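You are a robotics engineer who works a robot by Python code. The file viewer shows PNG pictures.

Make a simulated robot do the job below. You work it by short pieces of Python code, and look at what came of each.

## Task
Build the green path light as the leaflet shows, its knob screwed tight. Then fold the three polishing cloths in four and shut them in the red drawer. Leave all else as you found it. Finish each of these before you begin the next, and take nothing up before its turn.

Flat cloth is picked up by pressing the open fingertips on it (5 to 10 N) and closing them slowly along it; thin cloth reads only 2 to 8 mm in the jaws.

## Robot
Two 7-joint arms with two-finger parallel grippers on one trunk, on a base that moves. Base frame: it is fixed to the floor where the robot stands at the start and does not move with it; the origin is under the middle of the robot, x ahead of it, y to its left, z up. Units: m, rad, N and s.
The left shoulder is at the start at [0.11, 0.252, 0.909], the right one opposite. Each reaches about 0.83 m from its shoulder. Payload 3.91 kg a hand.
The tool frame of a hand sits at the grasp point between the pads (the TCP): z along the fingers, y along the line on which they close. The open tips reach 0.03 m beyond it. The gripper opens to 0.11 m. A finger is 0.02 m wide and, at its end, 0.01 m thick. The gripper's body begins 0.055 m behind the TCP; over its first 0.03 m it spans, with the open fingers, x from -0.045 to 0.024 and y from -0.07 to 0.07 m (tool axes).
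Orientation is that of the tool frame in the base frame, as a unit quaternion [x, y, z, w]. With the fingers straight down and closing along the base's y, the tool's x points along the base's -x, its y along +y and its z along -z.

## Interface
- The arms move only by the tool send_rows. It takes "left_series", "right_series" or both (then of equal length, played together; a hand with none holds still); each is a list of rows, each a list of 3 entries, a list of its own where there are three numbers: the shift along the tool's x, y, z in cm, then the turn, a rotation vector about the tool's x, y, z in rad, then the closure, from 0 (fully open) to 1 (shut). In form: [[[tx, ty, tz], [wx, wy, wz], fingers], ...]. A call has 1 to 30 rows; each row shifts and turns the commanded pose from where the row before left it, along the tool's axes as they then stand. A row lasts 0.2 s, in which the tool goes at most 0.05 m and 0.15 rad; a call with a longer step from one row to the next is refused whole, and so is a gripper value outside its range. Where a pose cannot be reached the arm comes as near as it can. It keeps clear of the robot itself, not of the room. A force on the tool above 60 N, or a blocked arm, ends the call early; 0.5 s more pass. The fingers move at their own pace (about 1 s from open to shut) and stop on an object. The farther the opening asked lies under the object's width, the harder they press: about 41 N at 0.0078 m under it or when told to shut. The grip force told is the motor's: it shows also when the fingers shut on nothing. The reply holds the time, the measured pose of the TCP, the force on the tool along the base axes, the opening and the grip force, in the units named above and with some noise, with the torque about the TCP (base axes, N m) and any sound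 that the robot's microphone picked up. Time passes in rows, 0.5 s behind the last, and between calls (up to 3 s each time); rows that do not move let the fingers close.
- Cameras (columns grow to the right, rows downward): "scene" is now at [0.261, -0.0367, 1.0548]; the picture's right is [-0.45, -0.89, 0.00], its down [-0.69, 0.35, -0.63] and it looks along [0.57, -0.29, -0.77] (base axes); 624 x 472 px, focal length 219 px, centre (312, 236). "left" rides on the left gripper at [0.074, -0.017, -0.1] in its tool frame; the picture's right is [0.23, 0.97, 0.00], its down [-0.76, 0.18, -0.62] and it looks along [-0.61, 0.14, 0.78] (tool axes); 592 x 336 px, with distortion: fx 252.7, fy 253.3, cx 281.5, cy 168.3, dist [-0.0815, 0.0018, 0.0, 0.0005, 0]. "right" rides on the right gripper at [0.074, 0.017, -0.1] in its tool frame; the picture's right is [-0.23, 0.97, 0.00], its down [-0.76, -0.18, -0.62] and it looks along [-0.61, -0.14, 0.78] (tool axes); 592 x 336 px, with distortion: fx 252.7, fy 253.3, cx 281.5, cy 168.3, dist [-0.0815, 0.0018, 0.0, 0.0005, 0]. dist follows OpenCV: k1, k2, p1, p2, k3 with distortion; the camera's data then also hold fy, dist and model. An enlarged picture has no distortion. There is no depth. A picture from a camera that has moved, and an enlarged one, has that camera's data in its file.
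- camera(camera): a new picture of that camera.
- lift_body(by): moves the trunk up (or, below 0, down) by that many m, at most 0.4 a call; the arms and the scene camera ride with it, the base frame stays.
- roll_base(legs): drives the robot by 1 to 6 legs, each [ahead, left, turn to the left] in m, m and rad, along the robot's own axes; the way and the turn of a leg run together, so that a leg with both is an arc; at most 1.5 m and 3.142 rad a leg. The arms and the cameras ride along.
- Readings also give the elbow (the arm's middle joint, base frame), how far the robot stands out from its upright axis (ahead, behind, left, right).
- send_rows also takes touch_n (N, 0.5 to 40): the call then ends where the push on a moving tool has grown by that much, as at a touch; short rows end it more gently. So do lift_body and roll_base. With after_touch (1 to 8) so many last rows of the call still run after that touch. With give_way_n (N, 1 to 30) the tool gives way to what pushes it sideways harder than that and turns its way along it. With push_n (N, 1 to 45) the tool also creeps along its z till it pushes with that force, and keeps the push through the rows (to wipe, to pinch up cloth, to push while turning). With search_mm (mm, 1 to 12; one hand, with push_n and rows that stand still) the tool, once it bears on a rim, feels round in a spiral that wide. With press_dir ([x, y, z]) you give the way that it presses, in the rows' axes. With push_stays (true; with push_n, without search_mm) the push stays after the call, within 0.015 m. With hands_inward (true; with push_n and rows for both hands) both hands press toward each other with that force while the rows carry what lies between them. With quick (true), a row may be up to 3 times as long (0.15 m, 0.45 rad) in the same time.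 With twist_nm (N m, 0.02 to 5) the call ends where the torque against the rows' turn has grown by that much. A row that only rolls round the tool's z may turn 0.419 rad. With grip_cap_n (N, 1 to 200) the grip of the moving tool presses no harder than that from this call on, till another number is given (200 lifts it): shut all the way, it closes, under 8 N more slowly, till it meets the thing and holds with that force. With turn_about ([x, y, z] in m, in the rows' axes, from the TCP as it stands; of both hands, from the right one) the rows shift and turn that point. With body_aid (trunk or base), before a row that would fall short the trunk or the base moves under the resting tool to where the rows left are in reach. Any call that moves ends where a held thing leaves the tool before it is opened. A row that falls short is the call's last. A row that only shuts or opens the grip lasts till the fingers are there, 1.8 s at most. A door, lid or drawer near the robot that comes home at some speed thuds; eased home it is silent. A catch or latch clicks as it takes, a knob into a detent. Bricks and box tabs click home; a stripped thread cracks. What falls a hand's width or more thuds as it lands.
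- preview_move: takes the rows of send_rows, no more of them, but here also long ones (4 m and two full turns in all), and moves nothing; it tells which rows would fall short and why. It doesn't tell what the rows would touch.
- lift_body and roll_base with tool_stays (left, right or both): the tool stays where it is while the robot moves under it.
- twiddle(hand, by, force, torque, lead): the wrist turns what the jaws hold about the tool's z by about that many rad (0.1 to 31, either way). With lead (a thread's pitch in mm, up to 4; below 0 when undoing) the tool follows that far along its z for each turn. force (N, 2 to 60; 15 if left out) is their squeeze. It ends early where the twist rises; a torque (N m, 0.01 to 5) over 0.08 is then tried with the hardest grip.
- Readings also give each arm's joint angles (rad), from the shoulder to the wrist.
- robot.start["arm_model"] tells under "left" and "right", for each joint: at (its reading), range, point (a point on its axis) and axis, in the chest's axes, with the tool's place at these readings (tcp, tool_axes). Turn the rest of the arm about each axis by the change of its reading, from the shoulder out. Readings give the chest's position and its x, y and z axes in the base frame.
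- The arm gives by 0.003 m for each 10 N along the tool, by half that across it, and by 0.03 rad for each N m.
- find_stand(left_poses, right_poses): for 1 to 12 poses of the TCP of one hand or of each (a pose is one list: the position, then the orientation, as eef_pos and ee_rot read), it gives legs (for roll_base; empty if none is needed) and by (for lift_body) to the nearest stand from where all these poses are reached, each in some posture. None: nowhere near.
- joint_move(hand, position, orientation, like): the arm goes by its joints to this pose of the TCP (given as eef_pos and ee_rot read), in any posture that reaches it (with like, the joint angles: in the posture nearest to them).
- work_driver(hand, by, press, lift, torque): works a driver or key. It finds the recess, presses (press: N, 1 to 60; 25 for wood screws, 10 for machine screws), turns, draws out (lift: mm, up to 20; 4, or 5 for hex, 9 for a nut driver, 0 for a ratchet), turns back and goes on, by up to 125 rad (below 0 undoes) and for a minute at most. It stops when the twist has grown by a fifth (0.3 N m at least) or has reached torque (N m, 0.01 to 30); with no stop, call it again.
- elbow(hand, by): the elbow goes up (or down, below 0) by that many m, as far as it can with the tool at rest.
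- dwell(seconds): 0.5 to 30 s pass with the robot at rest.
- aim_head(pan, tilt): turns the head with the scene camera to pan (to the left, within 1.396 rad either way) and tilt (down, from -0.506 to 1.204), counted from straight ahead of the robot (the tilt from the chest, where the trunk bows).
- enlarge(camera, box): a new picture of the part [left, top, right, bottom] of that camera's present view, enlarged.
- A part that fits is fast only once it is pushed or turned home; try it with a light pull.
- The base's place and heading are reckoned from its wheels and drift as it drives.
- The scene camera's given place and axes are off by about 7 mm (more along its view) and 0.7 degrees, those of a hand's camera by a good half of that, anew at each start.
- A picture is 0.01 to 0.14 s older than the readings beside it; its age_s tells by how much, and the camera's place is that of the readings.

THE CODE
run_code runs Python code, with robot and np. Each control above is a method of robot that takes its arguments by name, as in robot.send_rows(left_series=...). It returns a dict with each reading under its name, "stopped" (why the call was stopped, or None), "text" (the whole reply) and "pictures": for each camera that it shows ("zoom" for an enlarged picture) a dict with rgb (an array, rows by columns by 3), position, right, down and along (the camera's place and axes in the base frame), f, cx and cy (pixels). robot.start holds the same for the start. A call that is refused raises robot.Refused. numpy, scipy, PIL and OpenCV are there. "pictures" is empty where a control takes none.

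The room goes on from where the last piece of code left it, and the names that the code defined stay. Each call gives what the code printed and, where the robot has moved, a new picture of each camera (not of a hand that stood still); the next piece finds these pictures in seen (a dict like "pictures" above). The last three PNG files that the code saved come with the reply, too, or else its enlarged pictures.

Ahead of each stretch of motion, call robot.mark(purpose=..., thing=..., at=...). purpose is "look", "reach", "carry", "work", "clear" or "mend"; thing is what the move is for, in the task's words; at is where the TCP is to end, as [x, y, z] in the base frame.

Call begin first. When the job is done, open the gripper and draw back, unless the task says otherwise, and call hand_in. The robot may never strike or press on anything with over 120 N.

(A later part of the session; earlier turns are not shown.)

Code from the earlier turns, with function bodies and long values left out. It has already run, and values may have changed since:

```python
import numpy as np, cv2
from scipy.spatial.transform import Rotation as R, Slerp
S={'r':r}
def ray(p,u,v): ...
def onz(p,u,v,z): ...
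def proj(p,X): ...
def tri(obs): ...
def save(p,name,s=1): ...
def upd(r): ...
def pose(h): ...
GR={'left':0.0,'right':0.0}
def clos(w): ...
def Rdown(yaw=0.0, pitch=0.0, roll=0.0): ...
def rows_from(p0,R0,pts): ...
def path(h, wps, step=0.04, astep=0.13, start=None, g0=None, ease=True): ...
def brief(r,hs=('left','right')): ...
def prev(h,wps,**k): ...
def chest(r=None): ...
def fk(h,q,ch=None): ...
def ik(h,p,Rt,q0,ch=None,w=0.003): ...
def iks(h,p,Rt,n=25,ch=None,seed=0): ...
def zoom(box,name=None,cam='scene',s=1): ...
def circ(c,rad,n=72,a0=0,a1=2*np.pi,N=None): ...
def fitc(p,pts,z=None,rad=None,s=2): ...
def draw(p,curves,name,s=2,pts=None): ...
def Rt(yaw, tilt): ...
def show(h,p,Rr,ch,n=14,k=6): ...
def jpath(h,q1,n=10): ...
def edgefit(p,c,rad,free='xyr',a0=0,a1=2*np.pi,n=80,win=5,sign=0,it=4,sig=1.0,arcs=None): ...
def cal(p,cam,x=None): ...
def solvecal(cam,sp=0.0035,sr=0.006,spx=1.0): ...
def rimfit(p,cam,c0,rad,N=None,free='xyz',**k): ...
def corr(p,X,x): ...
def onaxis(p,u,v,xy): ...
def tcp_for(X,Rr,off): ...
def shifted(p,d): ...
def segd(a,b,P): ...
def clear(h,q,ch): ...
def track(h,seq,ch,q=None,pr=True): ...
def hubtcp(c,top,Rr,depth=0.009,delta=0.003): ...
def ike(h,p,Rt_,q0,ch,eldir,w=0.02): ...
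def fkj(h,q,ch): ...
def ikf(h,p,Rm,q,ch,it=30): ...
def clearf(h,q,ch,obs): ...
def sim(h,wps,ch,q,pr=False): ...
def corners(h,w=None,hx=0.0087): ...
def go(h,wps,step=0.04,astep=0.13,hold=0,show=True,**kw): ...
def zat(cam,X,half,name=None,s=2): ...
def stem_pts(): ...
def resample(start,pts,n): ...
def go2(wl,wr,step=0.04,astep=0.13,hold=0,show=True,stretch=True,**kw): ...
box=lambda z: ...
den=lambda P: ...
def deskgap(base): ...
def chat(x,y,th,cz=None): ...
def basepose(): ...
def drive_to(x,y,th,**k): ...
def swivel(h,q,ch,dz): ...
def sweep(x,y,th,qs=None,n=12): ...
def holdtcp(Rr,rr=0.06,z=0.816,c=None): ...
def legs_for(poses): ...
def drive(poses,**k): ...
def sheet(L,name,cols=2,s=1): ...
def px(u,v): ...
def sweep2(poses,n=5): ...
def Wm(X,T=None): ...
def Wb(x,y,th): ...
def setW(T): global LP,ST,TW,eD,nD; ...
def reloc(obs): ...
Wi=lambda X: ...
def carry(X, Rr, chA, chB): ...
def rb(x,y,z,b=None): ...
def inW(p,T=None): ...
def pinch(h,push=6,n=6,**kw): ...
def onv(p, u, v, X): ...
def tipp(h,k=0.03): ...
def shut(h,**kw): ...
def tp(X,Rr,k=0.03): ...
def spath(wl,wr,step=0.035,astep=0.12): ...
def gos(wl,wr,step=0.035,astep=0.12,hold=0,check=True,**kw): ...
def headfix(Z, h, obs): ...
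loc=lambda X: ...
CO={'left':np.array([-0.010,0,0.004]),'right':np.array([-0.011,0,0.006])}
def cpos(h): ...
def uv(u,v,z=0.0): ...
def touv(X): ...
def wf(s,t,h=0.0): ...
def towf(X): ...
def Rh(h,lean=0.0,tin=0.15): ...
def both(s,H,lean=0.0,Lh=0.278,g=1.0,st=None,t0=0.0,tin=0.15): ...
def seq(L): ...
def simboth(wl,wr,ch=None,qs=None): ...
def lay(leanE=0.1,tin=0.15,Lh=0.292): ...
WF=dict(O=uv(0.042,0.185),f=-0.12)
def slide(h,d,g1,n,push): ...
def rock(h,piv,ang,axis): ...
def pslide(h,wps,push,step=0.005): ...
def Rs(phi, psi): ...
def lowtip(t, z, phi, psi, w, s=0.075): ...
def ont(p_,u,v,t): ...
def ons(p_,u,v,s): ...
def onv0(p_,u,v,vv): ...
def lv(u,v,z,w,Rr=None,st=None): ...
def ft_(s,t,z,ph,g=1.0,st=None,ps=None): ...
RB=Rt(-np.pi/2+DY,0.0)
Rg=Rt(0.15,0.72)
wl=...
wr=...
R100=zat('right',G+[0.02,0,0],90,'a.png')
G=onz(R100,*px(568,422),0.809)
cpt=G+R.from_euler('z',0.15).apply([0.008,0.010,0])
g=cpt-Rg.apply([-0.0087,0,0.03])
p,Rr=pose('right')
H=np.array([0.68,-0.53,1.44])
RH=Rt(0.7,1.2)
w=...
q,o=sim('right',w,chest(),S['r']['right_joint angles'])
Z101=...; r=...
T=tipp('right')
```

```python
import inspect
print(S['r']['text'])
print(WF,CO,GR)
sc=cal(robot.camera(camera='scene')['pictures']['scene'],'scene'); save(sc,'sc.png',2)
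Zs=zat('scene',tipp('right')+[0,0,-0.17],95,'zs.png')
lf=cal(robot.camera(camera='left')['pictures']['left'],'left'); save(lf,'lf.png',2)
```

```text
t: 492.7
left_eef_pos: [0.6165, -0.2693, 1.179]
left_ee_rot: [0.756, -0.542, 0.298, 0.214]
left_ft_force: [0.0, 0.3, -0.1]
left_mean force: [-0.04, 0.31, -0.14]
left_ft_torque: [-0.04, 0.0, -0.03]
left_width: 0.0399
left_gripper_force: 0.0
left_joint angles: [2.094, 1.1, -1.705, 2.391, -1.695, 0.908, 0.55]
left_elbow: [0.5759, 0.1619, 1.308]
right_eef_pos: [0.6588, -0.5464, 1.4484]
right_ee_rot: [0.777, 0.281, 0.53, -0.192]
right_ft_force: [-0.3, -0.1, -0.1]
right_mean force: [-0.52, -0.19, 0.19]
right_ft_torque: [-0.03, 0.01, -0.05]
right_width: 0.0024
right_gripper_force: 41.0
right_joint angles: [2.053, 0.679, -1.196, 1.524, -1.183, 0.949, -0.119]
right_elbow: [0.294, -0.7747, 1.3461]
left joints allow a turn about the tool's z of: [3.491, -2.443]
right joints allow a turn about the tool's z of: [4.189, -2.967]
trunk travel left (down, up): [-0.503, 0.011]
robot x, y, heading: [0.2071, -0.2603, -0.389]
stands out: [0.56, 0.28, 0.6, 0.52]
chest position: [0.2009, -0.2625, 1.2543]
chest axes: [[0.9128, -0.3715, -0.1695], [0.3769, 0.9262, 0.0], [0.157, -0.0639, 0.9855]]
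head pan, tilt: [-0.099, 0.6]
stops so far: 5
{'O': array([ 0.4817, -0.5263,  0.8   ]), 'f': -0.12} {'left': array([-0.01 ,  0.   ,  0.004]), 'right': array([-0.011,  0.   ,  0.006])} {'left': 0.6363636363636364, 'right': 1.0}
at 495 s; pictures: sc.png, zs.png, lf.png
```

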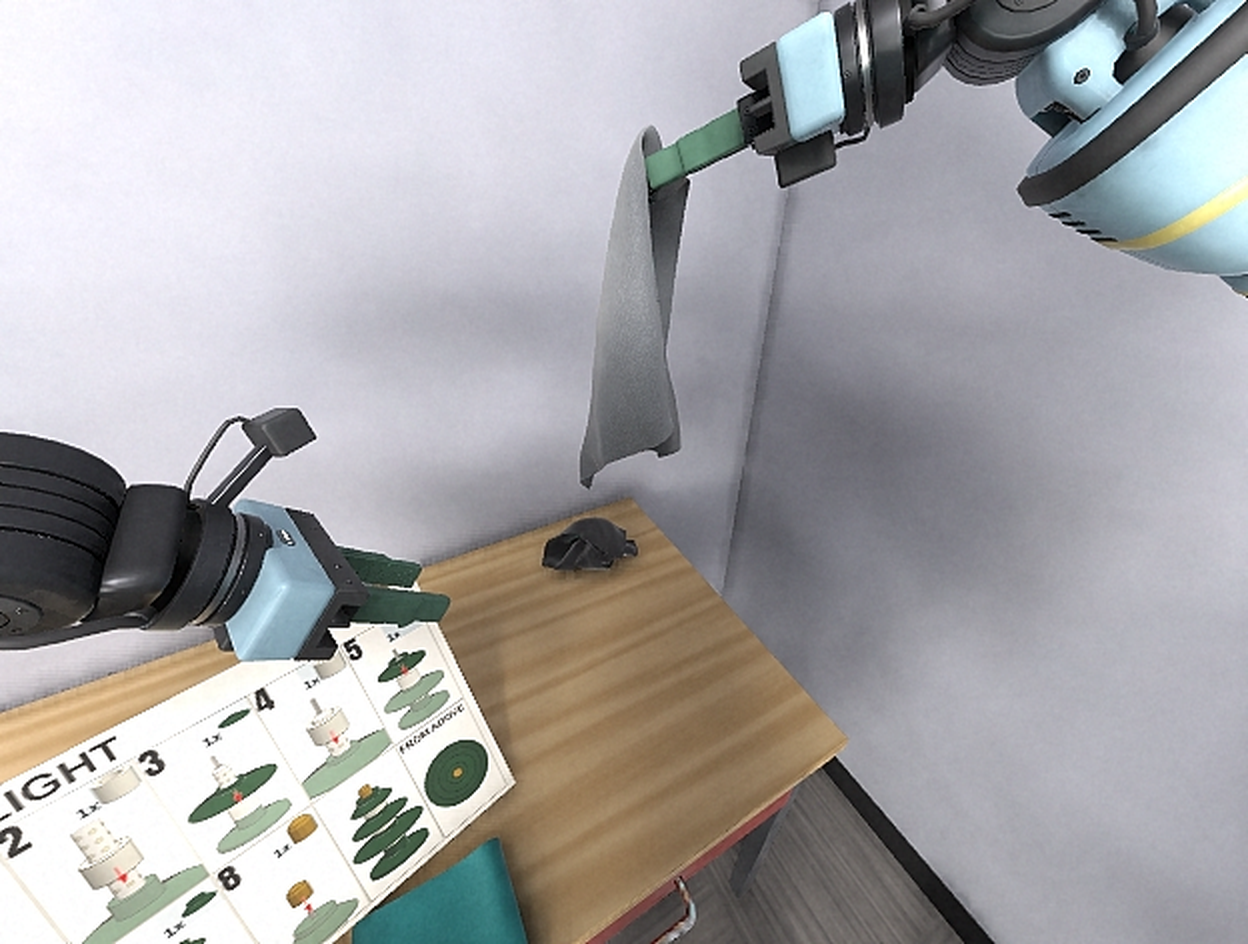

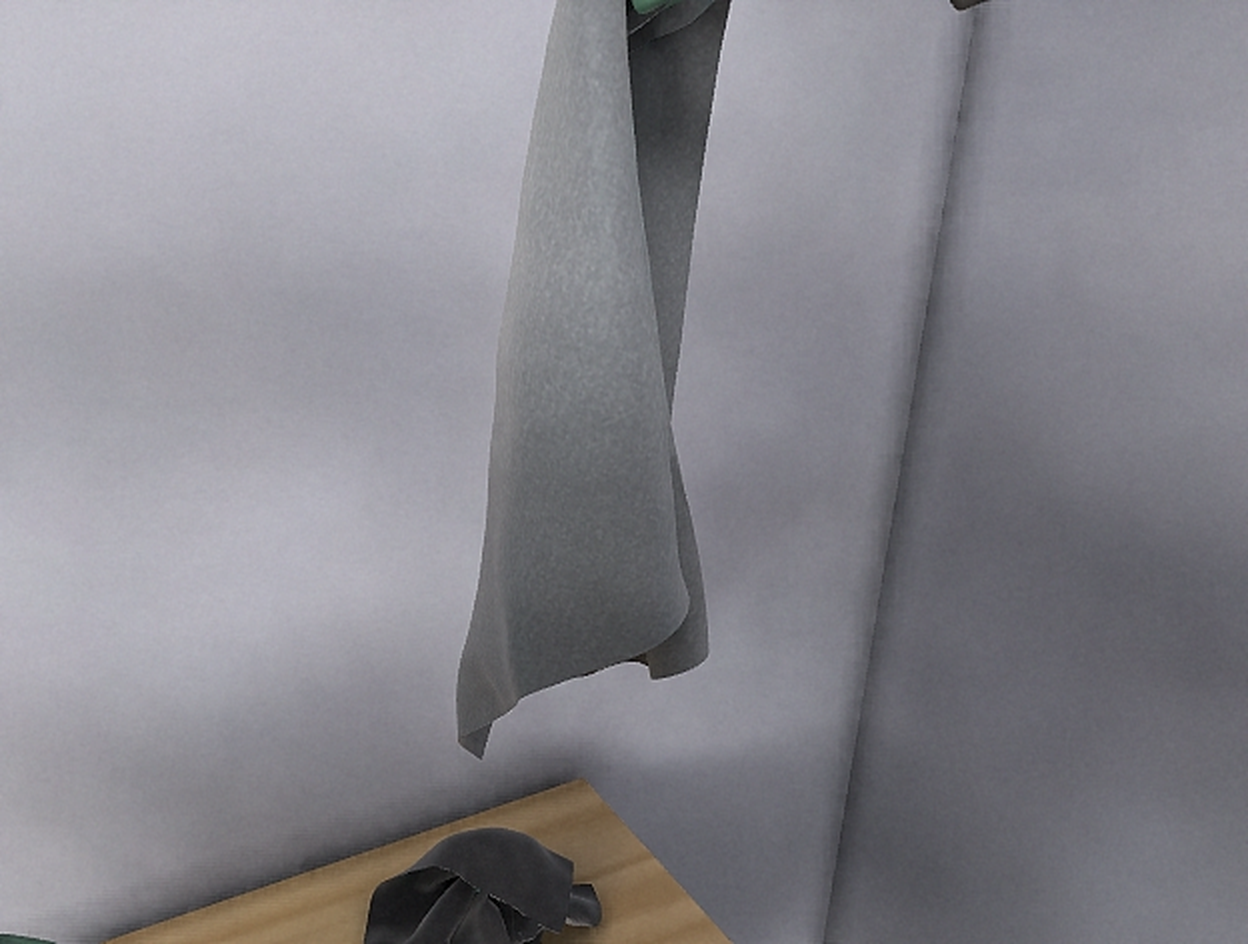

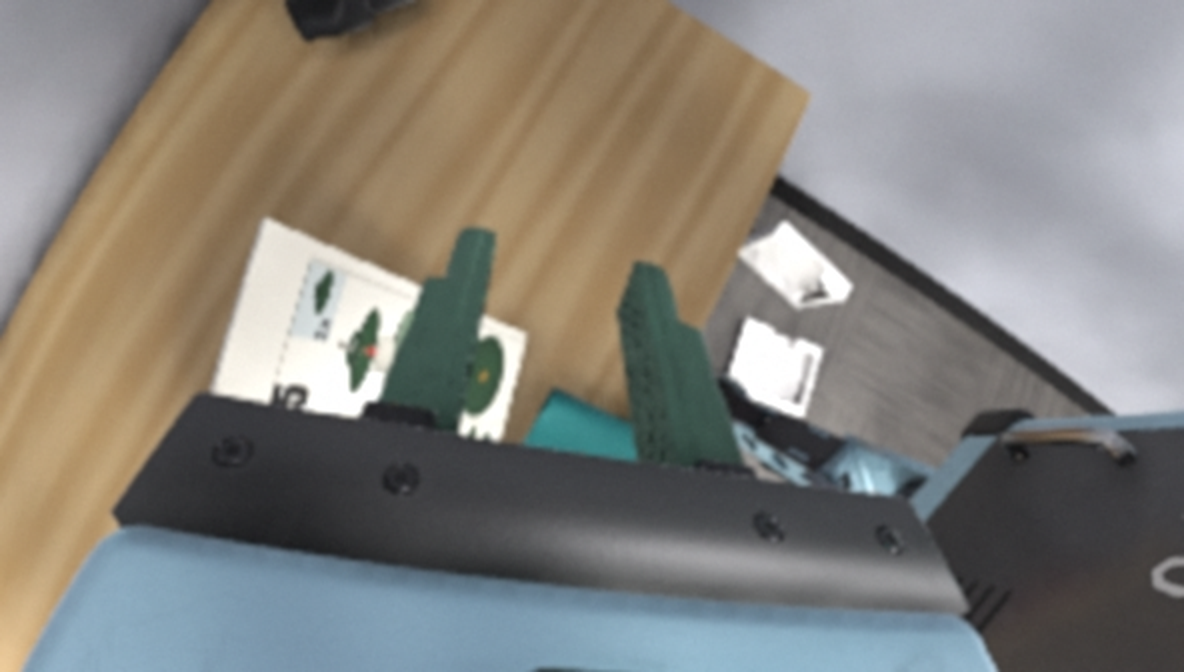

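```python
print([j['range'] for j in robot.start['arm_model']['left']['joints']] if 'joints' in robot.start['arm_model']['left'] else robot.start['arm_model']['left'])
T=tipp('right')
for z in (1.06,1.08,1.10,1.12):
    X=onz(Zs,*px(482,758),z); print(z,X.round(3),(X-T).round(3),np.linalg.norm(X-T).round(3))
print(Zs['position'])
```

```text
{'at': [2.52218, 0.11135, -1.47585, 1.53397, -1.33326, 1.69349, -1.69053], 'range': [[-1.15192, 2.96706], [-0.40143, 2.56563], [-2.56563, 2.56563], [0.03491, 2.51327], [-2.86234, 2.86234], [-2.00713, 2.00713], [-3.00197, 3.00197]], 'point': [[0.02, 0.182, 0.0], [0.02, 0.252, 0.0], [0.0776, 0.2631, 0.0808], [0.2116, 0.2593, 0.2736], [0.2297, 0.1669, 0.3149], [0.2315, -0.0387, 0.3515], [0.2673, -0.039, 0.3098]], 'axis': [[0.0, -1.0, 0.0], [-0.8142, 0.0, 0.5806], [-0.577, -0.1111, -0.8092], [0.8167, -0.0943, -0.5694], [-0.0082, 0.9846, -0.1748], [0.753, 0.1212, 0.6468], [-0.6521, 0.0049, 0.7582]], 'slides': [False, False, False, False, False, False, False], 'tcp': [0.3554, -0.0397, 0.2074], 'tool_axes': [[-0.7582, -0.0017, -0.6521], [0.0019, 1.0, -0.0048], [0.6521, -0.0049, -0.7582]]}
1.06 [ 0.797 -0.504  1.06 ] [ 0.116  0.024 -0.377] 0.396
1.08 [ 0.771 -0.494  1.08 ] [ 0.091  0.034 -0.357] 0.37
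1.1 [ 0.746 -0.485  1.1  ] [ 0.066  0.044 -0.337] 0.347
1.12 [ 0.721 -0.475  1.12 ] [ 0.041  0.053 -0.317] 0.324
[ 0.3248 -0.3243  1.4334]
at 495 s; pictures: none, as the robot has not moved
```

```python
pr_,Rr_=pose('right'); pl_,Rl_=pose('left')
dR=np.array([-0.04,-0.02,0.12]); C=np.array([0.745,-0.485,1.10])+dR
for yaw in (-1.0,-1.25):
  for tl in (2.2,2.35):
    RL=Rt(yaw,tl); G=C-RL.apply([-0.011,0,0.005]); SO=G-RL.apply([0,0,0.08])
    print('yaw',yaw,'tilt',tl,SO.round(3))
    Rhang=Rt(-1.6,0.6)
    simboth([(SO,RL,clos(0.04)),(G,RL,1),(G+[0,0.08,0.1],Rt(-1.3,1.5),1),(tp([0.68,-0.33,1.41],Rhang),Rhang,1)],[(pr_+dR,Rr_,1)])
```

```text
yaw -1.0 tilt 2.2 [ 0.664 -0.442  1.179]
left 0 [0.    0.002 0.225 0.021] [ 0.46  0.06 -0.54  1.88 -2.81 -0.11 -0.11] [ 0.43 -0.08  0.94]
left 1 [0.    0.047 0.449 0.077] [ 0.66 -0.07 -0.53  1.7  -2.82 -0.05 -0.11] [ 0.46 -0.14  0.97]
left 2 [0.    0.093 0.389 0.016] [ 1.14  0.33 -0.45  2.   -2.19  1.06  0.13] [ 0.61 -0.05  1.09]
left 3 [0.    0.108 0.388 0.021] [ 1.98  0.46 -0.77  1.39 -1.38  1.9  -0.08] [ 0.63 -0.03  1.34]
right 0 [0.    0.699 0.967 0.532] [ 2.27  0.6  -1.13  1.24 -1.08  1.21 -0.16] [ 0.29 -0.75  1.41]
yaw -1.0 tilt 2.35 [ 0.668 -0.448  1.168]
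left 0 [0.    0.003 0.219 0.025] [ 0.5   0.05 -0.59  1.72 -2.84 -0.39 -0.07] [ 0.44 -0.08  0.94]
left 1 [0.    0.025 0.449 0.062] [ 0.68 -0.06 -0.56  1.59 -2.83 -0.3  -0.08] [ 0.47 -0.14  0.98]
left 2 [0.    0.072 0.372 0.013] [ 1.17  0.4  -0.52  2.   -2.17  0.99  0.18] [ 0.61 -0.03  1.1 ]
left 3 [0.    0.038 0.372 0.027] [ 1.93  0.41 -0.66  1.39 -1.45  1.97 -0.07] [ 0.64 -0.04  1.33]
right 0 [0.    0.699 0.967 0.532] [ 2.27  0.6  -1.13  1.24 -1.08  1.21 -0.16] [ 0.29 -0.75  1.41]
yaw -1.25 tilt 2.2 [ 0.681 -0.434  1.179]
left 0 [0.    0.006 0.22  0.022] [ 0.65  0.31 -0.68  1.8  -2.85 -0.25  0.32] [ 0.5  -0.02  0.97]
left 1 [0.    0.009 0.389 0.031] [ 0.83  0.16 -0.7   1.64 -2.85 -0.18  0.32] [ 0.53 -0.09  1.  ]
left 2 [0.    0.061 0.331 0.01 ] [ 1.46  0.68 -0.93  1.99 -2.14  0.65  0.47] [0.63 0.04 1.19]
left 3 [0.    0.28  0.338 0.106] [ 2.13  0.56 -1.05  1.39 -1.19  1.73 -0.14] [0.62 0.01 1.38]
right 0 [0.    0.699 0.967 0.532] [ 2.27  0.6  -1.13  1.24 -1.08  1.21 -0.16] [ 0.29 -0.75  1.41]
yaw -1.25 tilt 2.35 [ 0.683 -0.44   1.168]
left 0 [0.    0.012 0.214 0.01 ] [ 0.65  0.23 -0.69  1.65 -2.85 -0.5   0.27] [ 0.5  -0.05  0.97]
left 1 [0.    0.017 0.41  0.022] [ 0.81  0.1  -0.69  1.53 -2.84 -0.4   0.27] [ 0.52 -0.11  1.  ]
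left 2 [0.    0.053 0.328 0.009] [ 1.44  0.67 -0.91  1.99 -2.14  0.67  0.46] [0.63 0.04 1.19]
left 3 [0.    0.269 0.337 0.101] [ 2.12  0.56 -1.03  1.39 -1.2   1.74 -0.13] [0.62 0.   1.37]
right 0 [0.    0.699 0.967 0.532] [ 2.27  0.6  -1.13  1.24 -1.08  1.21 -0.16] [ 0.29 -0.75  1.41]
at 495 s; pictures: none, as the robot has not moved
```

```python
ch=chest(); qL=np.array(S['r']['left_joint angles']); qR=np.array(S['r']['right_joint angles'])
off=np.array([0.745,-0.485,1.10])-tipp('right'); res=[]
for dl in (0,0.3,0.5):
 for cx in (0.62,0.69):
  for cy in (-0.45,-0.53):
   for cz in (1.25,1.31):
    C=np.array([cx,cy,cz]); Rz=R.from_euler('z',dl); RR=Rz*Rr_; TR_=tp(C-Rz.apply(off),RR)
    RL=Rt(-1.0+dl,2.25); G=C-RL.apply([-0.011,0,0.005]); SO=G-RL.apply([0,0,0.08])
    q1,o1=sim('left',[(SO,RL,0.6)],ch,qL); q2,o2=sim('left',[(G,RL,0.6)],ch,q1); q3,o3=sim('right',[(TR_,RR,1)],ch,qR)
    print(dl,C,np.round(o1,3),np.round(o2,3),q2.round(2),fkj('left',q1,ch)[2][3].round(2),'R',np.round(o3[:2],3),q3[3].round(2))
```

```text
0 [ 0.62 -0.45  1.25] [0.018 0.012 0.212 0.032] [0.    0.007 0.45  0.134] [ 0.43 -0.1  -0.53  2.09 -2.86  0.11 -0.2 ] [ 0.36 -0.05  0.92] R [0.    0.574] 1.48
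0 [ 0.62 -0.45  1.31] [0.021 0.017 0.233 0.021] [0.    0.008 0.47  0.143] [ 0.52 -0.21 -0.47  2.14 -2.85  0.31 -0.23] [ 0.37 -0.09  0.93] R [0.    0.466] 1.2
0 [ 0.62 -0.53  1.25] [0.002 0.004 0.253 0.016] [0.    0.002 0.478 0.159] [ 0.52 -0.27 -0.58  1.83 -2.86  0.02 -0.31] [ 0.36 -0.12  0.93] R [0.    0.619] 1.35
0 [ 0.62 -0.53  1.31] [0.003 0.002 0.262 0.029] [0.    0.    0.487 0.176] [ 0.59 -0.38 -0.52  1.88 -2.86  0.19 -0.35] [ 0.36 -0.16  0.94] R [0.    0.491] 1.04
0 [ 0.69 -0.45  1.25] [0.    0.006 0.208 0.03 ] [0.    0.006 0.423 0.081] [ 0.6   0.01 -0.48  1.91 -2.86  0.02 -0.02] [ 0.42 -0.04  0.93] R [0.    0.613] 1.25
0 [ 0.69 -0.45  1.31] [0.    0.009 0.219 0.021] [0.    0.02  0.445 0.089] [ 0.7  -0.06 -0.43  1.96 -2.84  0.2  -0.04] [ 0.44 -0.07  0.94] R [0.    0.494] 0.92
0 [ 0.69 -0.53  1.25] [0.    0.006 0.243 0.024] [0.    0.011 0.467 0.102] [ 0.69 -0.17 -0.52  1.66 -2.85 -0.06 -0.15] [ 0.42 -0.11  0.94] R [0.    0.642] 1.11
0 [ 0.69 -0.53  1.31] [0.    0.01  0.254 0.018] [0.    0.003 0.478 0.119] [ 0.77 -0.24 -0.47  1.71 -2.86  0.1  -0.16] [ 0.43 -0.14  0.96] R [0.    0.497] 0.71
0.3 [ 0.62 -0.45  1.25] [0.043 0.019 0.255 0.035] [0.    0.    0.487 0.162] [ 0.26 -0.4  -0.49  2.07 -2.86  0.06 -0.66] [ 0.27 -0.12  0.93] R [0.   0.63] 1.19
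0.3 [ 0.62 -0.45  1.31] [0.046 0.    0.261 0.014] [0.019 0.004 0.488 0.187] [ 0.4  -0.39 -0.46  2.11 -2.86  0.19 -0.61] [ 0.26 -0.17  0.95] R [0.    0.478] 0.84
0.3 [ 0.62 -0.53  1.25] [0.04  0.    0.27  0.025] [0.    0.004 0.488 0.2  ] [ 0.45 -0.4  -0.61  1.79 -1.9  -0.21 -1.6 ] [ 0.27 -0.17  0.95] R [0.    0.457] 0.97
0.3 [ 0.62 -0.53  1.31] [0.03  0.    0.301 0.017] [0.036 0.    0.488 0.184] [ 0.54 -0.4  -0.52  1.83 -2.86  0.02 -0.59] [ 0.3  -0.19  0.95] R [0.    0.253] 0.45
0.3 [ 0.69 -0.45  1.25] [0.012 0.007 0.23  0.031] [0.    0.061 0.483 0.116] [ 0.45 -0.32 -0.37  1.91 -2.8   0.04 -0.56] [ 0.33 -0.12  0.93] R [0.    0.573] 0.85
0.3 [ 0.69 -0.45  1.31] [0.015 0.019 0.245 0.022] [0.006 0.    0.488 0.147] [ 0.55 -0.38 -0.32  1.96 -2.86  0.19 -0.53] [ 0.33 -0.17  0.95] R [0.008 0.026] 0.06
0.3 [ 0.69 -0.53  1.25] [0.004 0.    0.259 0.018] [0.    0.004 0.488 0.156] [ 0.58 -0.4  -0.45  1.64 -2.33 -0.14 -1.08] [ 0.34 -0.18  0.95] R [0.    0.355] 0.48
0.3 [ 0.69 -0.53  1.31] [0.012 0.    0.3   0.013] [0.021 0.    0.488 0.152] [ 0.68 -0.4  -0.39  1.68 -2.82  0.   -0.56] [ 0.35 -0.2   0.96] R [0.028 0.362] 0.4
0.5 [ 0.62 -0.45  1.25] [0.051 0.    0.278 0.084] [0.    0.001 0.488 0.183] [ 0.27 -0.4  -0.58  2.01 -1.85 -0.22 -1.84] [ 0.22 -0.15  0.95] R [0.    0.432] 0.89
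0.5 [ 0.62 -0.45  1.31] [0.069 0.    0.292 0.028] [0.04  0.    0.488 0.186] [ 0.37 -0.4  -0.47  2.06 -2.86  0.03 -0.77] [ 0.25 -0.17  0.95] R [0.003 0.167] 0.2
0.5 [ 0.62 -0.53  1.25] [0.106 0.    0.301 0.038] [0.    0.    0.488 0.194] [ 0.5  -0.39 -0.71  1.72 -1.9  -0.5  -1.71] [ 0.27 -0.18  0.95] R [0.    0.181] 0.5
0.5 [ 0.62 -0.53  1.31] [0.073 0.    0.305 0.147] [0.    0.001 0.488 0.259] [ 2.49 -0.4  -2.42  1.77 -2.85  1.91  2.58] [ 0.46 -0.26  1.45] R [0.029 0.248] 0.44
0.5 [ 0.69 -0.45  1.25] [0.037 0.    0.248 0.034] [0.    0.002 0.488 0.134] [ 0.43 -0.4  -0.4   1.87 -1.96 -0.14 -1.62] [ 0.28 -0.17  0.95] R [0.007 0.03 ] 0.06
0.5 [ 0.69 -0.45  1.31] [0.029 0.    0.297 0.017] [0.028 0.    0.488 0.145] [ 0.53 -0.4  -0.33  1.91 -2.86  0.05 -0.68] [ 0.31 -0.19  0.95] R [0.035 0.255] 0.29
0.5 [ 0.69 -0.53  1.25] [0.105 0.    0.254 0.012] [0.    0.034 0.487 0.163] [ 0.63 -0.37 -0.56  1.58 -1.97 -0.43 -1.53] [ 0.37 -0.17  0.95] R [0.034 0.37 ] 0.52
0.5 [ 0.69 -0.53  1.31] [0.084 0.013 0.256 0.035] [0.    0.015 0.488 0.16 ] [ 0.75 -0.38 -0.57  1.63 -1.59 -0.45 -1.9 ] [ 0.36 -0.2   0.96] R [0.066 0.456] 0.61
at 495 s; pictures: none, as the robot has not moved
```

```python
def jpath(h,q0,q1,n=10):
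    out=[]
    for s in np.linspace(0,1,n+1):
        q=q0+(q1-q0)*s; p,Rm,pts,_=fkj(h,q,ch); out.append((p,Rm,pts,clearf(h,q,ch,stem_pts())[1]))
    return out
dR=np.array([-0.04,-0.01,0.14]); C=np.array([0.745,-0.485,1.10])+dR
print('right',sim('right',[(pr_+dR,Rr_,1)],ch,qR))
for yaw in (-1.0,-1.2):
    RL=Rt(yaw,2.25); G=C-RL.apply([-0.011,0,0.005]); SO=G-RL.apply([0,0,0.08])
    for seed in ([1.8,0.9,-1.5,1.9,-1.7,-1.0,0.5],[1.4,0.7,-1.2,1.9,-1.9,-0.8,0.2]):
        q,e,mg=ikf('left',SO,RL.as_matrix(),seed,ch,it=100); pts=fkj('left',q,ch)[2]
        print(yaw,SO.round(3),q.round(2),round(e,4),round(mg,2),'el',pts[3].round(2),'wr',pts[5].round(2),np.round(clearf('left',q,ch,stem_pts()),3))
        print('   ',[ (tuple(a[0].round(2)),round(a[3],3)) for a in jpath('left',qL,q,5)])
        q2,o=sim('left',[(G,RL,1)],ch,q); print('   in',q2.round(2),np.round(o,3))
```

```text
right (array([ 2.3108,  0.5485, -1.1259,  1.1685, -1.0774,  1.2328, -0.1531]), (np.float64(5.6717529510401406e-05), np.float64(0.6563088071092347), np.float64(0.9671239473122646), np.float64(0.5357086057196864)))
-1.0 [ 0.666 -0.434  1.195] [ 1.35  0.53 -1.66  1.9  -1.31 -1.11 -0.91] 0.0 0.62 el [ 0.63 -0.01  1.13] wr [ 0.59 -0.31  1.08] [0.356 0.023]
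    [((np.float64(0.62), np.float64(-0.27), np.float64(1.18)), np.float64(0.145)), ((np.float64(0.59), np.float64(-0.34), np.float64(1.18)), np.float64(0.13)), ((np.float64(0.59), np.float64(-0.4), np.float64(1.2)), np.float64(0.131)), ((np.float64(0.6), np.float64(-0.43), np.float64(1.22)), np.float64(0.09)), ((np.float64(0.63), np.float64(-0.45), np.float64(1.22)), np.float64(0.054)), ((np.float64(0.67), np.float64(-0.43), np.float64(1.2)), np.float64(0.023))]
   in [ 1.46  0.41 -1.59  1.72 -1.2  -1.01 -0.88] [0.    0.697 0.381 0.032]
-1.0 [ 0.666 -0.434  1.195] [ 0.95  0.48 -1.17  1.9  -1.52 -0.73 -0.98] 0.0 0.62 el [ 0.57 -0.    1.04] wr [ 0.59 -0.31  1.08] [0.332 0.013]
    [((np.float64(0.62), np.float64(-0.27), np.float64(1.18)), np.float64(0.145)), ((np.float64(0.59), np.float64(-0.35), np.float64(1.18)), np.float64(0.132)), ((np.float64(0.58), np.float64(-0.41), np.float64(1.2)), np.float64(0.107)), ((np.float64(0.58), np.float64(-0.44), np.float64(1.22)), np.float64(0.049)), ((np.float64(0.62), np.float64(-0.45), np.float64(1.23)), np.float64(0.01)), ((np.float64(0.67), np.float64(-0.43), np.float64(1.2)), np.float64(0.013))]
   in [ 1.09  0.33 -1.12  1.72 -1.41 -0.65 -1.01] [0.    0.697 0.362 0.015]
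-1.2 [ 0.679 -0.427  1.195] [ 1.39  0.6  -1.67  1.84 -1.49 -0.99 -0.57] 0.0 0.68 el [0.63 0.01 1.15] wr [ 0.62 -0.29  1.08] [0.341 0.022]
    [((np.float64(0.62), np.float64(-0.27), np.float64(1.18)), np.float64(0.145)), ((np.float64(0.61), np.float64(-0.34), np.float64(1.18)), np.float64(0.125)), ((np.float64(0.61), np.float64(-0.39), np.float64(1.2)), np.float64(0.117)), ((np.float64(0.62), np.float64(-0.42), np.float64(1.21)), np.float64(0.083)), ((np.float64(0.65), np.float64(-0.44), np.float64(1.21)), np.float64(0.046)), ((np.float64(0.68), np.float64(-0.43), np.float64(1.2)), np.float64(0.022))]
   in [ 1.48  0.45 -1.61  1.68 -1.38 -0.9  -0.57] [0.    0.748 0.369 0.03 ]
-1.2 [ 0.679 -0.427  1.195] [ 1.05  0.56 -1.24  1.84 -1.72 -0.68 -0.55] 0.0001 0.68 el [0.59 0.02 1.07] wr [ 0.62 -0.29  1.08] [0.315 0.01 ]
    [((np.float64(0.62), np.float64(-0.27), np.float64(1.18)), np.float64(0.145)), ((np.float64(0.61), np.float64(-0.34), np.float64(1.18)), np.float64(0.128)), ((np.float64(0.61), np.float64(-0.4), np.float64(1.2)), np.float64(0.117)), ((np.float64(0.62), np.float64(-0.43), np.float64(1.21)), np.float64(0.066)), ((np.float64(0.64), np.float64(-0.44), np.float64(1.22)), np.float64(0.019)), ((np.float64(0.68), np.float64(-0.43), np.float64(1.2)), np.float64(0.01))]
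   in [ 1.17  0.4  -1.19  1.68 -1.62 -0.58 -0.6 ] [0.    0.748 0.346 0.01 ]
at 495 s; pictures: none, as the robot has not moved
```

```python
for a in ((828,775),(970,940)): X=onz(sc,*px(*a),0); print('wall foot',X.round(3),np.round(touv(X),3))
for dR in ([-0.07,-0.06,0.16],[-0.09,-0.04,0.18]):
    dR=np.array(dR); C=np.array([0.745,-0.485,1.10])+dR
    q,o=sim('right',[(pr_+dR,Rr_,1)],ch,qR); print('right',q.round(2),np.round(o,3),fkj('right',q,ch)[2][[3,5]].round(2))
    for yaw in (-1.1,):
        RL=Rt(yaw,2.25); G=C-RL.apply([-0.011,0,0.005]); SO=G-RL.apply([0,0,0.08])
        for seed in ([2.0,0.9,-1.9,1.9,-1.4,-1.2,0.0],[1.8,0.9,-1.5,1.9,-1.7,-1.0,0.5]):
            q,e,mg=ikf('left',SO,RL.as_matrix(),seed,ch,it=100); pts=fkj('left',q,ch)[2]
            print(yaw,SO.round(3),q.round(2),round(e,4),round(mg,2),'el',pts[3].round(2),'wr',pts[5].round(2),np.round(clearf('left',q,ch,stem_pts()),3))
            print('   ',[ (a[0].round(2).tolist(),round(float(a[3]),3)) for a in jpath('left',qL,q,5)])
            q2,o=sim('left',[(G,RL,1)],ch,q); print('   in',q2.round(2),np.round(o,3))
```

```text
wall foot [ 0.555 -1.075  0.   ] [ 0.106 -0.365 -0.8  ]
wall foot [ 0.176 -1.098  0.   ] [-0.274 -0.381 -0.8  ]
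right [ 2.35  0.6  -1.1   1.08 -1.03  1.35 -0.23] [0.    0.62  0.967 0.538] [[ 0.27 -0.74  1.43]
 [ 0.45 -0.72  1.68]]
-1.1 [ 0.642 -0.48   1.215] [ 1.68  0.36 -1.98  1.84 -1.12 -1.32 -0.77] 0.0001 0.59 el [ 0.64 -0.07  1.22] wr [ 0.57 -0.35  1.1 ] [0.44  0.073]
    [([0.62, -0.27, 1.18], 0.145), ([0.59, -0.35, 1.19], 0.133), ([0.58, -0.42, 1.21], 0.142), ([0.59, -0.46, 1.23], 0.109), ([0.61, -0.48, 1.23], 0.086), ([0.64, -0.48, 1.22], 0.073)]
   in [ 1.75  0.24 -1.9   1.65 -1.02 -1.2  -0.71] [0.    0.629 0.454 0.085]
-1.1 [ 0.642 -0.48   1.215] [ 1.4   0.42 -1.65  1.84 -1.28 -1.05 -0.89] 0.0 0.67 el [ 0.63 -0.05  1.14] wr [ 0.57 -0.35  1.1 ] [0.396 0.03 ]
    [([0.62, -0.27, 1.18], 0.145), ([0.59, -0.35, 1.19], 0.133), ([0.58, -0.41, 1.21], 0.138), ([0.59, -0.46, 1.23], 0.1), ([0.61, -0.48, 1.23], 0.063), ([0.64, -0.48, 1.22], 0.03)]
   in [ 1.5   0.28 -1.58  1.65 -1.19 -0.96 -0.85] [0.    0.683 0.423 0.043]
right [ 2.4   0.59 -1.09  1.1  -1.03  1.37 -0.17] [0.    0.568 0.967 0.531] [[ 0.27 -0.74  1.44]
 [ 0.43 -0.7   1.7 ]]
-1.1 [ 0.622 -0.46   1.235] [ 1.72  0.41 -1.97  1.98 -1.09 -1.34 -0.85] 0.0 0.53 el [ 0.65 -0.06  1.23] wr [ 0.55 -0.33  1.12] [0.433 0.087]
    [([0.62, -0.27, 1.18], 0.145), ([0.58, -0.35, 1.19], 0.14), ([0.56, -0.41, 1.22], 0.152), ([0.56, -0.45, 1.24], 0.124), ([0.59, -0.46, 1.25], 0.103), ([0.62, -0.46, 1.24], 0.087)]
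   in [ 1.79  0.3  -1.89  1.79 -0.97 -1.22 -0.79] [0.    0.619 0.448 0.101]
-1.1 [ 0.622 -0.46   1.235] [ 1.42  0.47 -1.65  1.98 -1.21 -1.08 -0.98] 0.0 0.53 el [ 0.63 -0.03  1.15] wr [ 0.55 -0.33  1.12] [0.383 0.037]
    [([0.62, -0.27, 1.18], 0.145), ([0.58, -0.35, 1.19], 0.138), ([0.56, -0.4, 1.21], 0.143), ([0.56, -0.44, 1.24], 0.107), ([0.59, -0.46, 1.25], 0.071), ([0.62, -0.46, 1.24], 0.037)]
   in [ 1.52  0.34 -1.57  1.79 -1.1  -0.98 -0.95] [0.    0.619 0.41  0.048]
at 495 s; pictures: none, as the robot has not moved
```

```python
dR=np.array([-0.08,-0.05,0.18]); Z0=Zs; T0=tipp('right')
robot.mark(purpose='carry',thing='grey polishing cloth',at=(pr_+dR).tolist())
r=go('right',[(pr_+dR,Rr_,1)],step=0.03,hold=4)
Z1=zat('scene',T0+dR+[0.05,0.04,-0.3],45,'zs.png')
sc=cal(robot.camera(camera='scene')['pictures']['scene'],'scene')
```

```text
right p [ 0.5786 -0.5953  1.6293] z [ 0.717  0.593 -0.366] y [ 0.638 -0.77   0.003] F [-0.2, 0.1, -0.2] T [-0.02, -0.01, -0.08] w 0.0024 gf 40.8 el [0.2742, -0.7329, 1.4419]
  >> right joints allow a turn about the tool's z of: [3.665, -2.793]
  >> stops so far: 5
at 498 s; pictures: scene, right, zs.png
```

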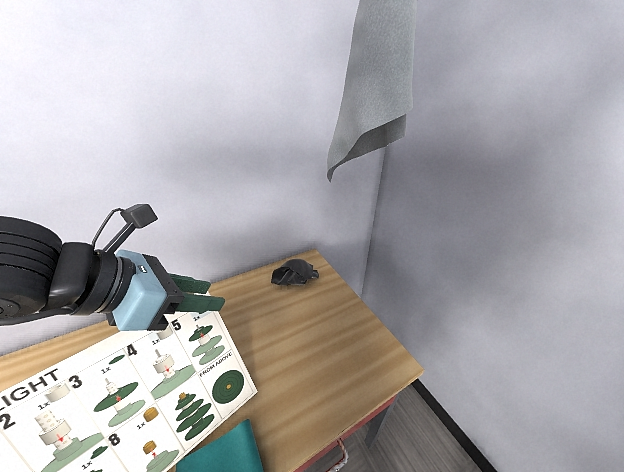

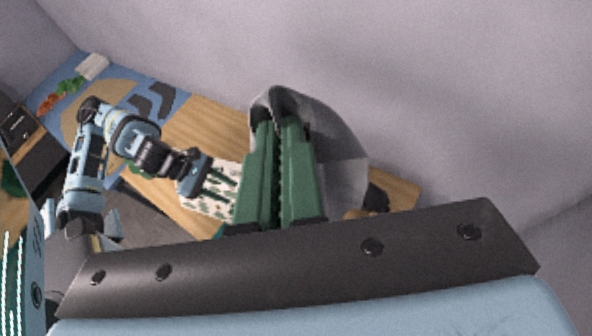

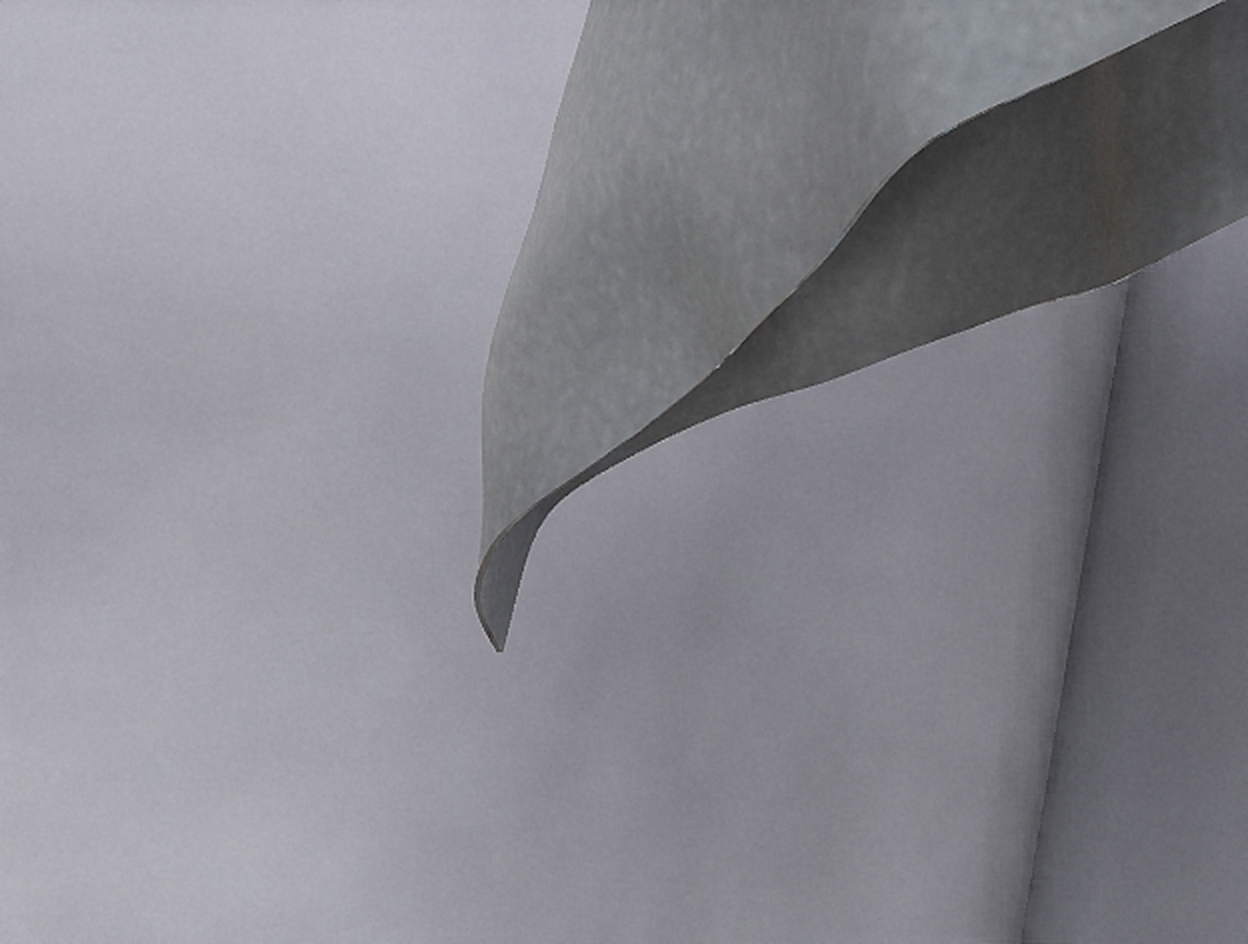

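```python
T1=tipp('right'); Z0s=dict(Z0); Z0s['position']=Z0['position']+(T1-T0)
X,e=tri([(Z0s,*px(482,758)),(Z1,*px(500,652))]); print(X.round(3),e,(X-T1).round(3),np.linalg.norm(X-T1))
Z2=zat('scene',T1+[0.0,0.0,-0.26],75,'zs.png')
print(Z1['position'])
```

```text
[ 0.675 -0.533  1.277] [0.0039, 0.0039] [ 0.075  0.044 -0.341] 0.3517471766260896
[ 0.3251 -0.3244  1.433 ]
at 501 s; pictures: zs.png
```

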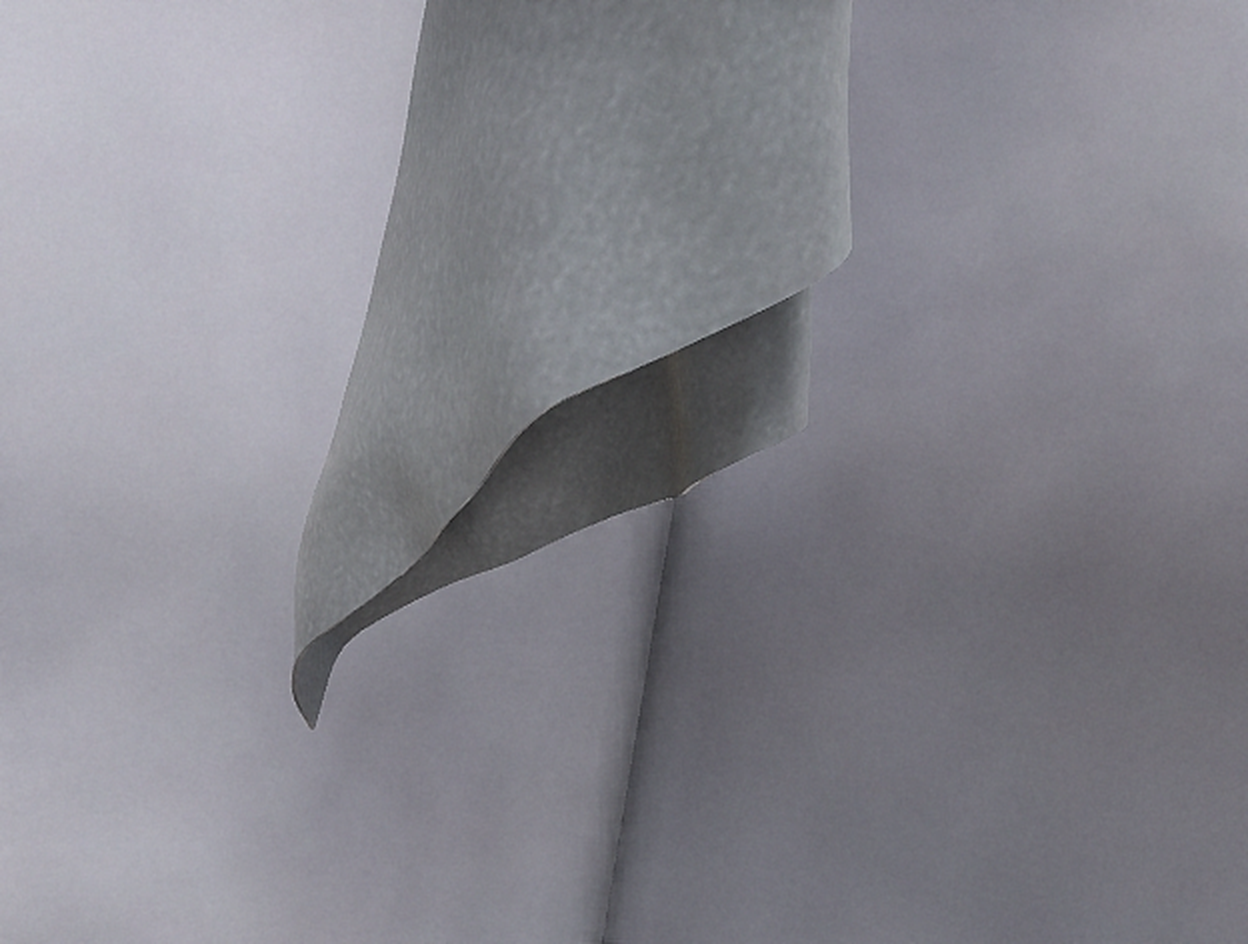

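```python
C=X.copy(); RL=Rt(-1.05,2.25); G=C-RL.apply([-0.011,0,0.005]); SO=G-RL.apply([0,0,0.075])
ch=chest(); qL=np.array(S['r']['left_joint angles'])
q,e,mg=ikf('left',SO,RL.as_matrix(),[1.75,0.4,-2.0,1.95,-1.1,-1.35,-0.8],ch,it=100); print(q.round(2),e,mg,[ (a[0].round(2).tolist(),round(float(a[3]),3)) for a in jpath('left',qL,q,5)])
robot.mark(purpose='reach',thing='lowest corner of the grey cloth',at=G.tolist())
r=upd(robot.joint_move(hand='left',position=SO.tolist(),orientation=RL.as_quat().tolist(),like=q.tolist())); brief(r); print(r['left_joint angles'])
Zh=zat('scene',(C+tipp('left'))/2,45,'zh.png'); Zl=zat('left',C,70,'zl.png')
print(proj(Zh,corners('left'))*2, proj(Zh,C)*2, proj(Zl,C)*2)
```

```text
[ 1.74  0.36 -1.98  1.9  -1.04 -1.36 -0.84] 2.009306295520854e-06 0.585378120217994 [([0.62, -0.27, 1.18], 0.145), ([0.58, -0.35, 1.19], 0.139), ([0.57, -0.41, 1.22], 0.151), ([0.58, -0.46, 1.24], 0.122), ([0.61, -0.48, 1.25], 0.101), ([0.64, -0.47, 1.24], 0.088)]
Traceback (most recent call last):
  File "code218", line 5, in <module>
    r=upd(robot.joint_move(hand='left',position=SO.tolist(),orientation=RL.as_quat().tolist(),like=q.tolist())); brief(r); print(r['left_joint angles'])
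          ~~~~~~~~~~~~~~~~^^^^^^^^^^^^^^^^^^^^^^^^^^^^^^^^^^^^^^^^^^^^^^^^^^^^^^^^^^^^^^^^^^^^^^^^^^^^^^^^^^^^
Refused: it found no way there; nothing moved
at 501 s; pictures: scene
```

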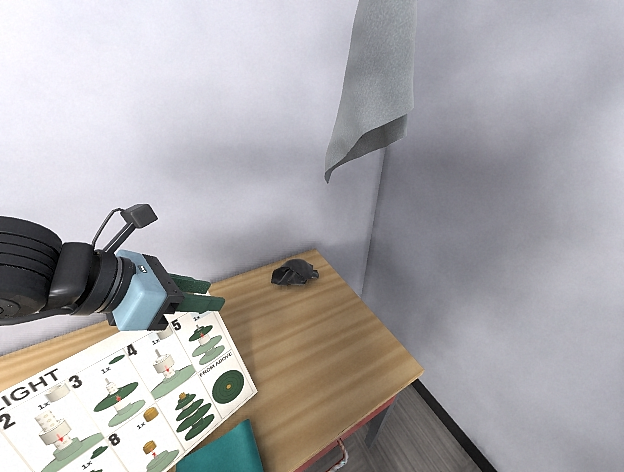

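```python
Z1=zat('scene',C+[0,0,0.02],45,'zs.png')
for seed in ([1.75,0.4,-2.0,1.95,-1.1,-1.35,-0.8],[1.45,0.45,-1.65,1.95,-1.2,-1.05,-0.9]):
    q,e,mg=ikf('left',SO,RL.as_matrix(),seed,ch,it=100); JP=jpath('left',qL,q,14)
    print(q.round(2)); x=prev('left',[(a[0],R.from_matrix(a[1]),GR['left']) for a in JP[1:]])
prev('left',[(SO,RL,GR['left'])]);
```

```text
[ 1.74  0.36 -1.98  1.9  -1.04 -1.36 -0.84]
every row is in reach
[ 1.44  0.43 -1.65  1.9  -1.19 -1.09 -0.98]
every row is in reach
every row is in reach
at 501 s; pictures: scene, zs.png
```

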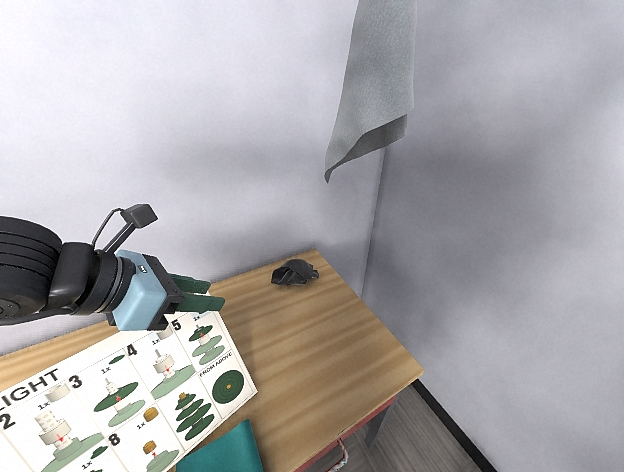

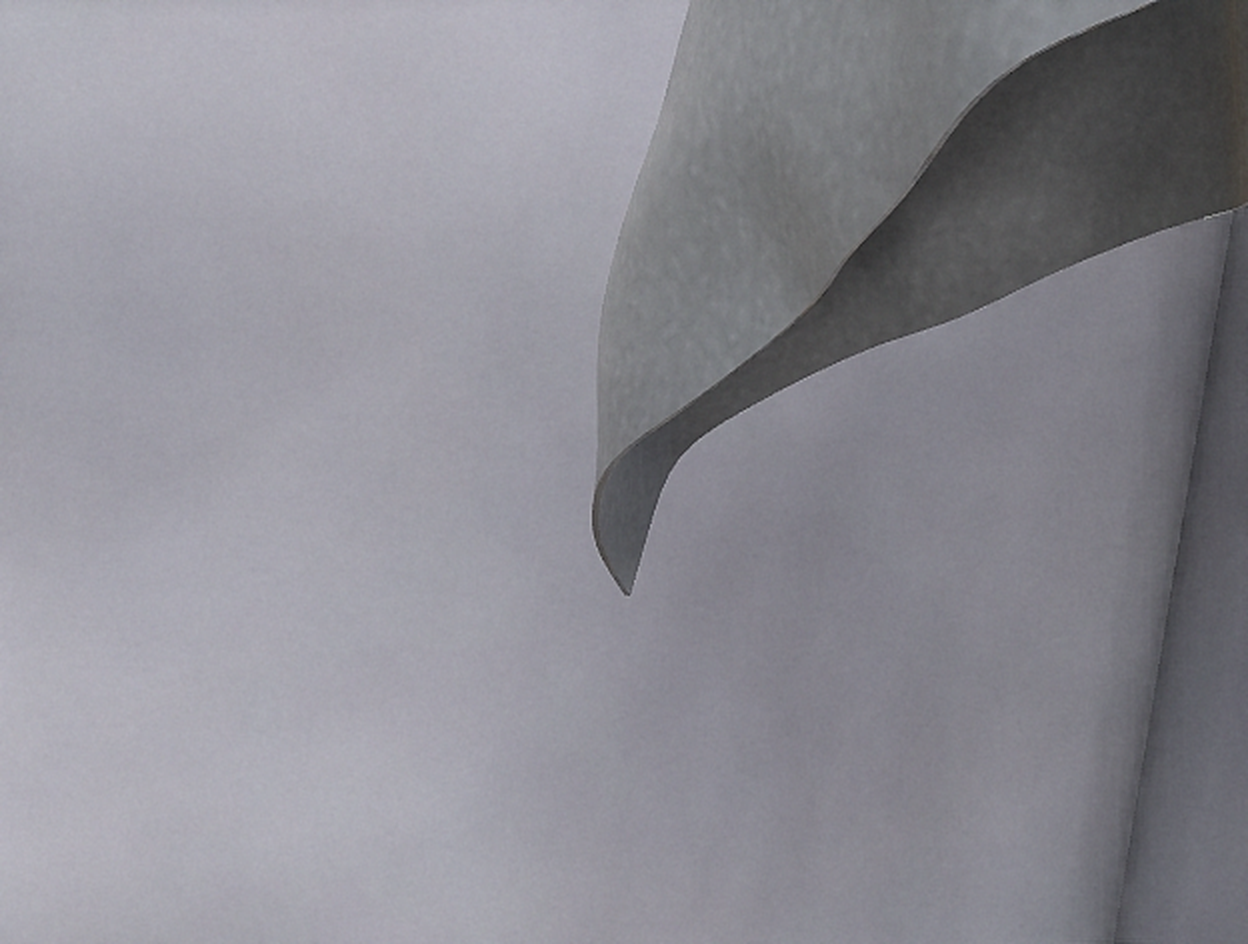

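```python
q,e,mg=ikf('left',SO,RL.as_matrix(),[1.75,0.4,-2.0,1.95,-1.1,-1.35,-0.8],ch,it=100); JP=jpath('left',qL,q,14)
W=[(a[0],R.from_matrix(a[1]),GR['left']) for a in JP[1:]]; W[-1]=(SO,RL,GR['left'])
robot.mark(purpose='reach',thing='lowest corner of the grey cloth',at=G.tolist())
r=go('left',W[:9],step=0.045,astep=0.148); qq=np.array(r['left_joint angles']); print(qq,clearf('left',qq,chest(),stem_pts()))
q2,o=sim('left',W[9:],chest(),qq); print(q2.round(2),o)
if not r['bad'] and o[3]>0.04 and o[1]>0.1:
    r=go('left',W[9:],step=0.045,astep=0.148,hold=2); qq=np.array(r['left_joint angles']); print(qq,clearf('left',qq,chest(),stem_pts()))
    Zh=zat('scene',(C+tipp('left'))/2,45,'zh.png'); Zl=zat('left',C,70,'zl.png')
    print(proj(Zh,corners('left'))*2, proj(Zh,C)*2, proj(Zl,C)*2)
```

```text
left p [ 0.5821 -0.4635  1.2472] z [-0.08  -0.961  0.263] y [-0.997  0.078 -0.019] F [-0.4, 0.5, -0.5] T [-0.03, 0.02, 0.01] w 0.0399 gf 0.0 el [0.603, 0.0092, 1.0902]
  >> left joints allow a turn about the tool's z of: [3.84, -3.491]
  >> stops so far: 5
[ 1.115  0.545 -1.023  2.073 -2.218  0.133  0.218] (np.float64(0.3271489257942092), np.float64(0.008636105862323135))
[ 0.54 -0.05 -0.56  1.9  -2.81 -0.02 -0.14] (np.float64(0.00017902209903822186), np.float64(0.0513123851733539), np.float64(0.34606506103771356), np.float64(0.014976957017860656))
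at 504 s; pictures: scene, left
```

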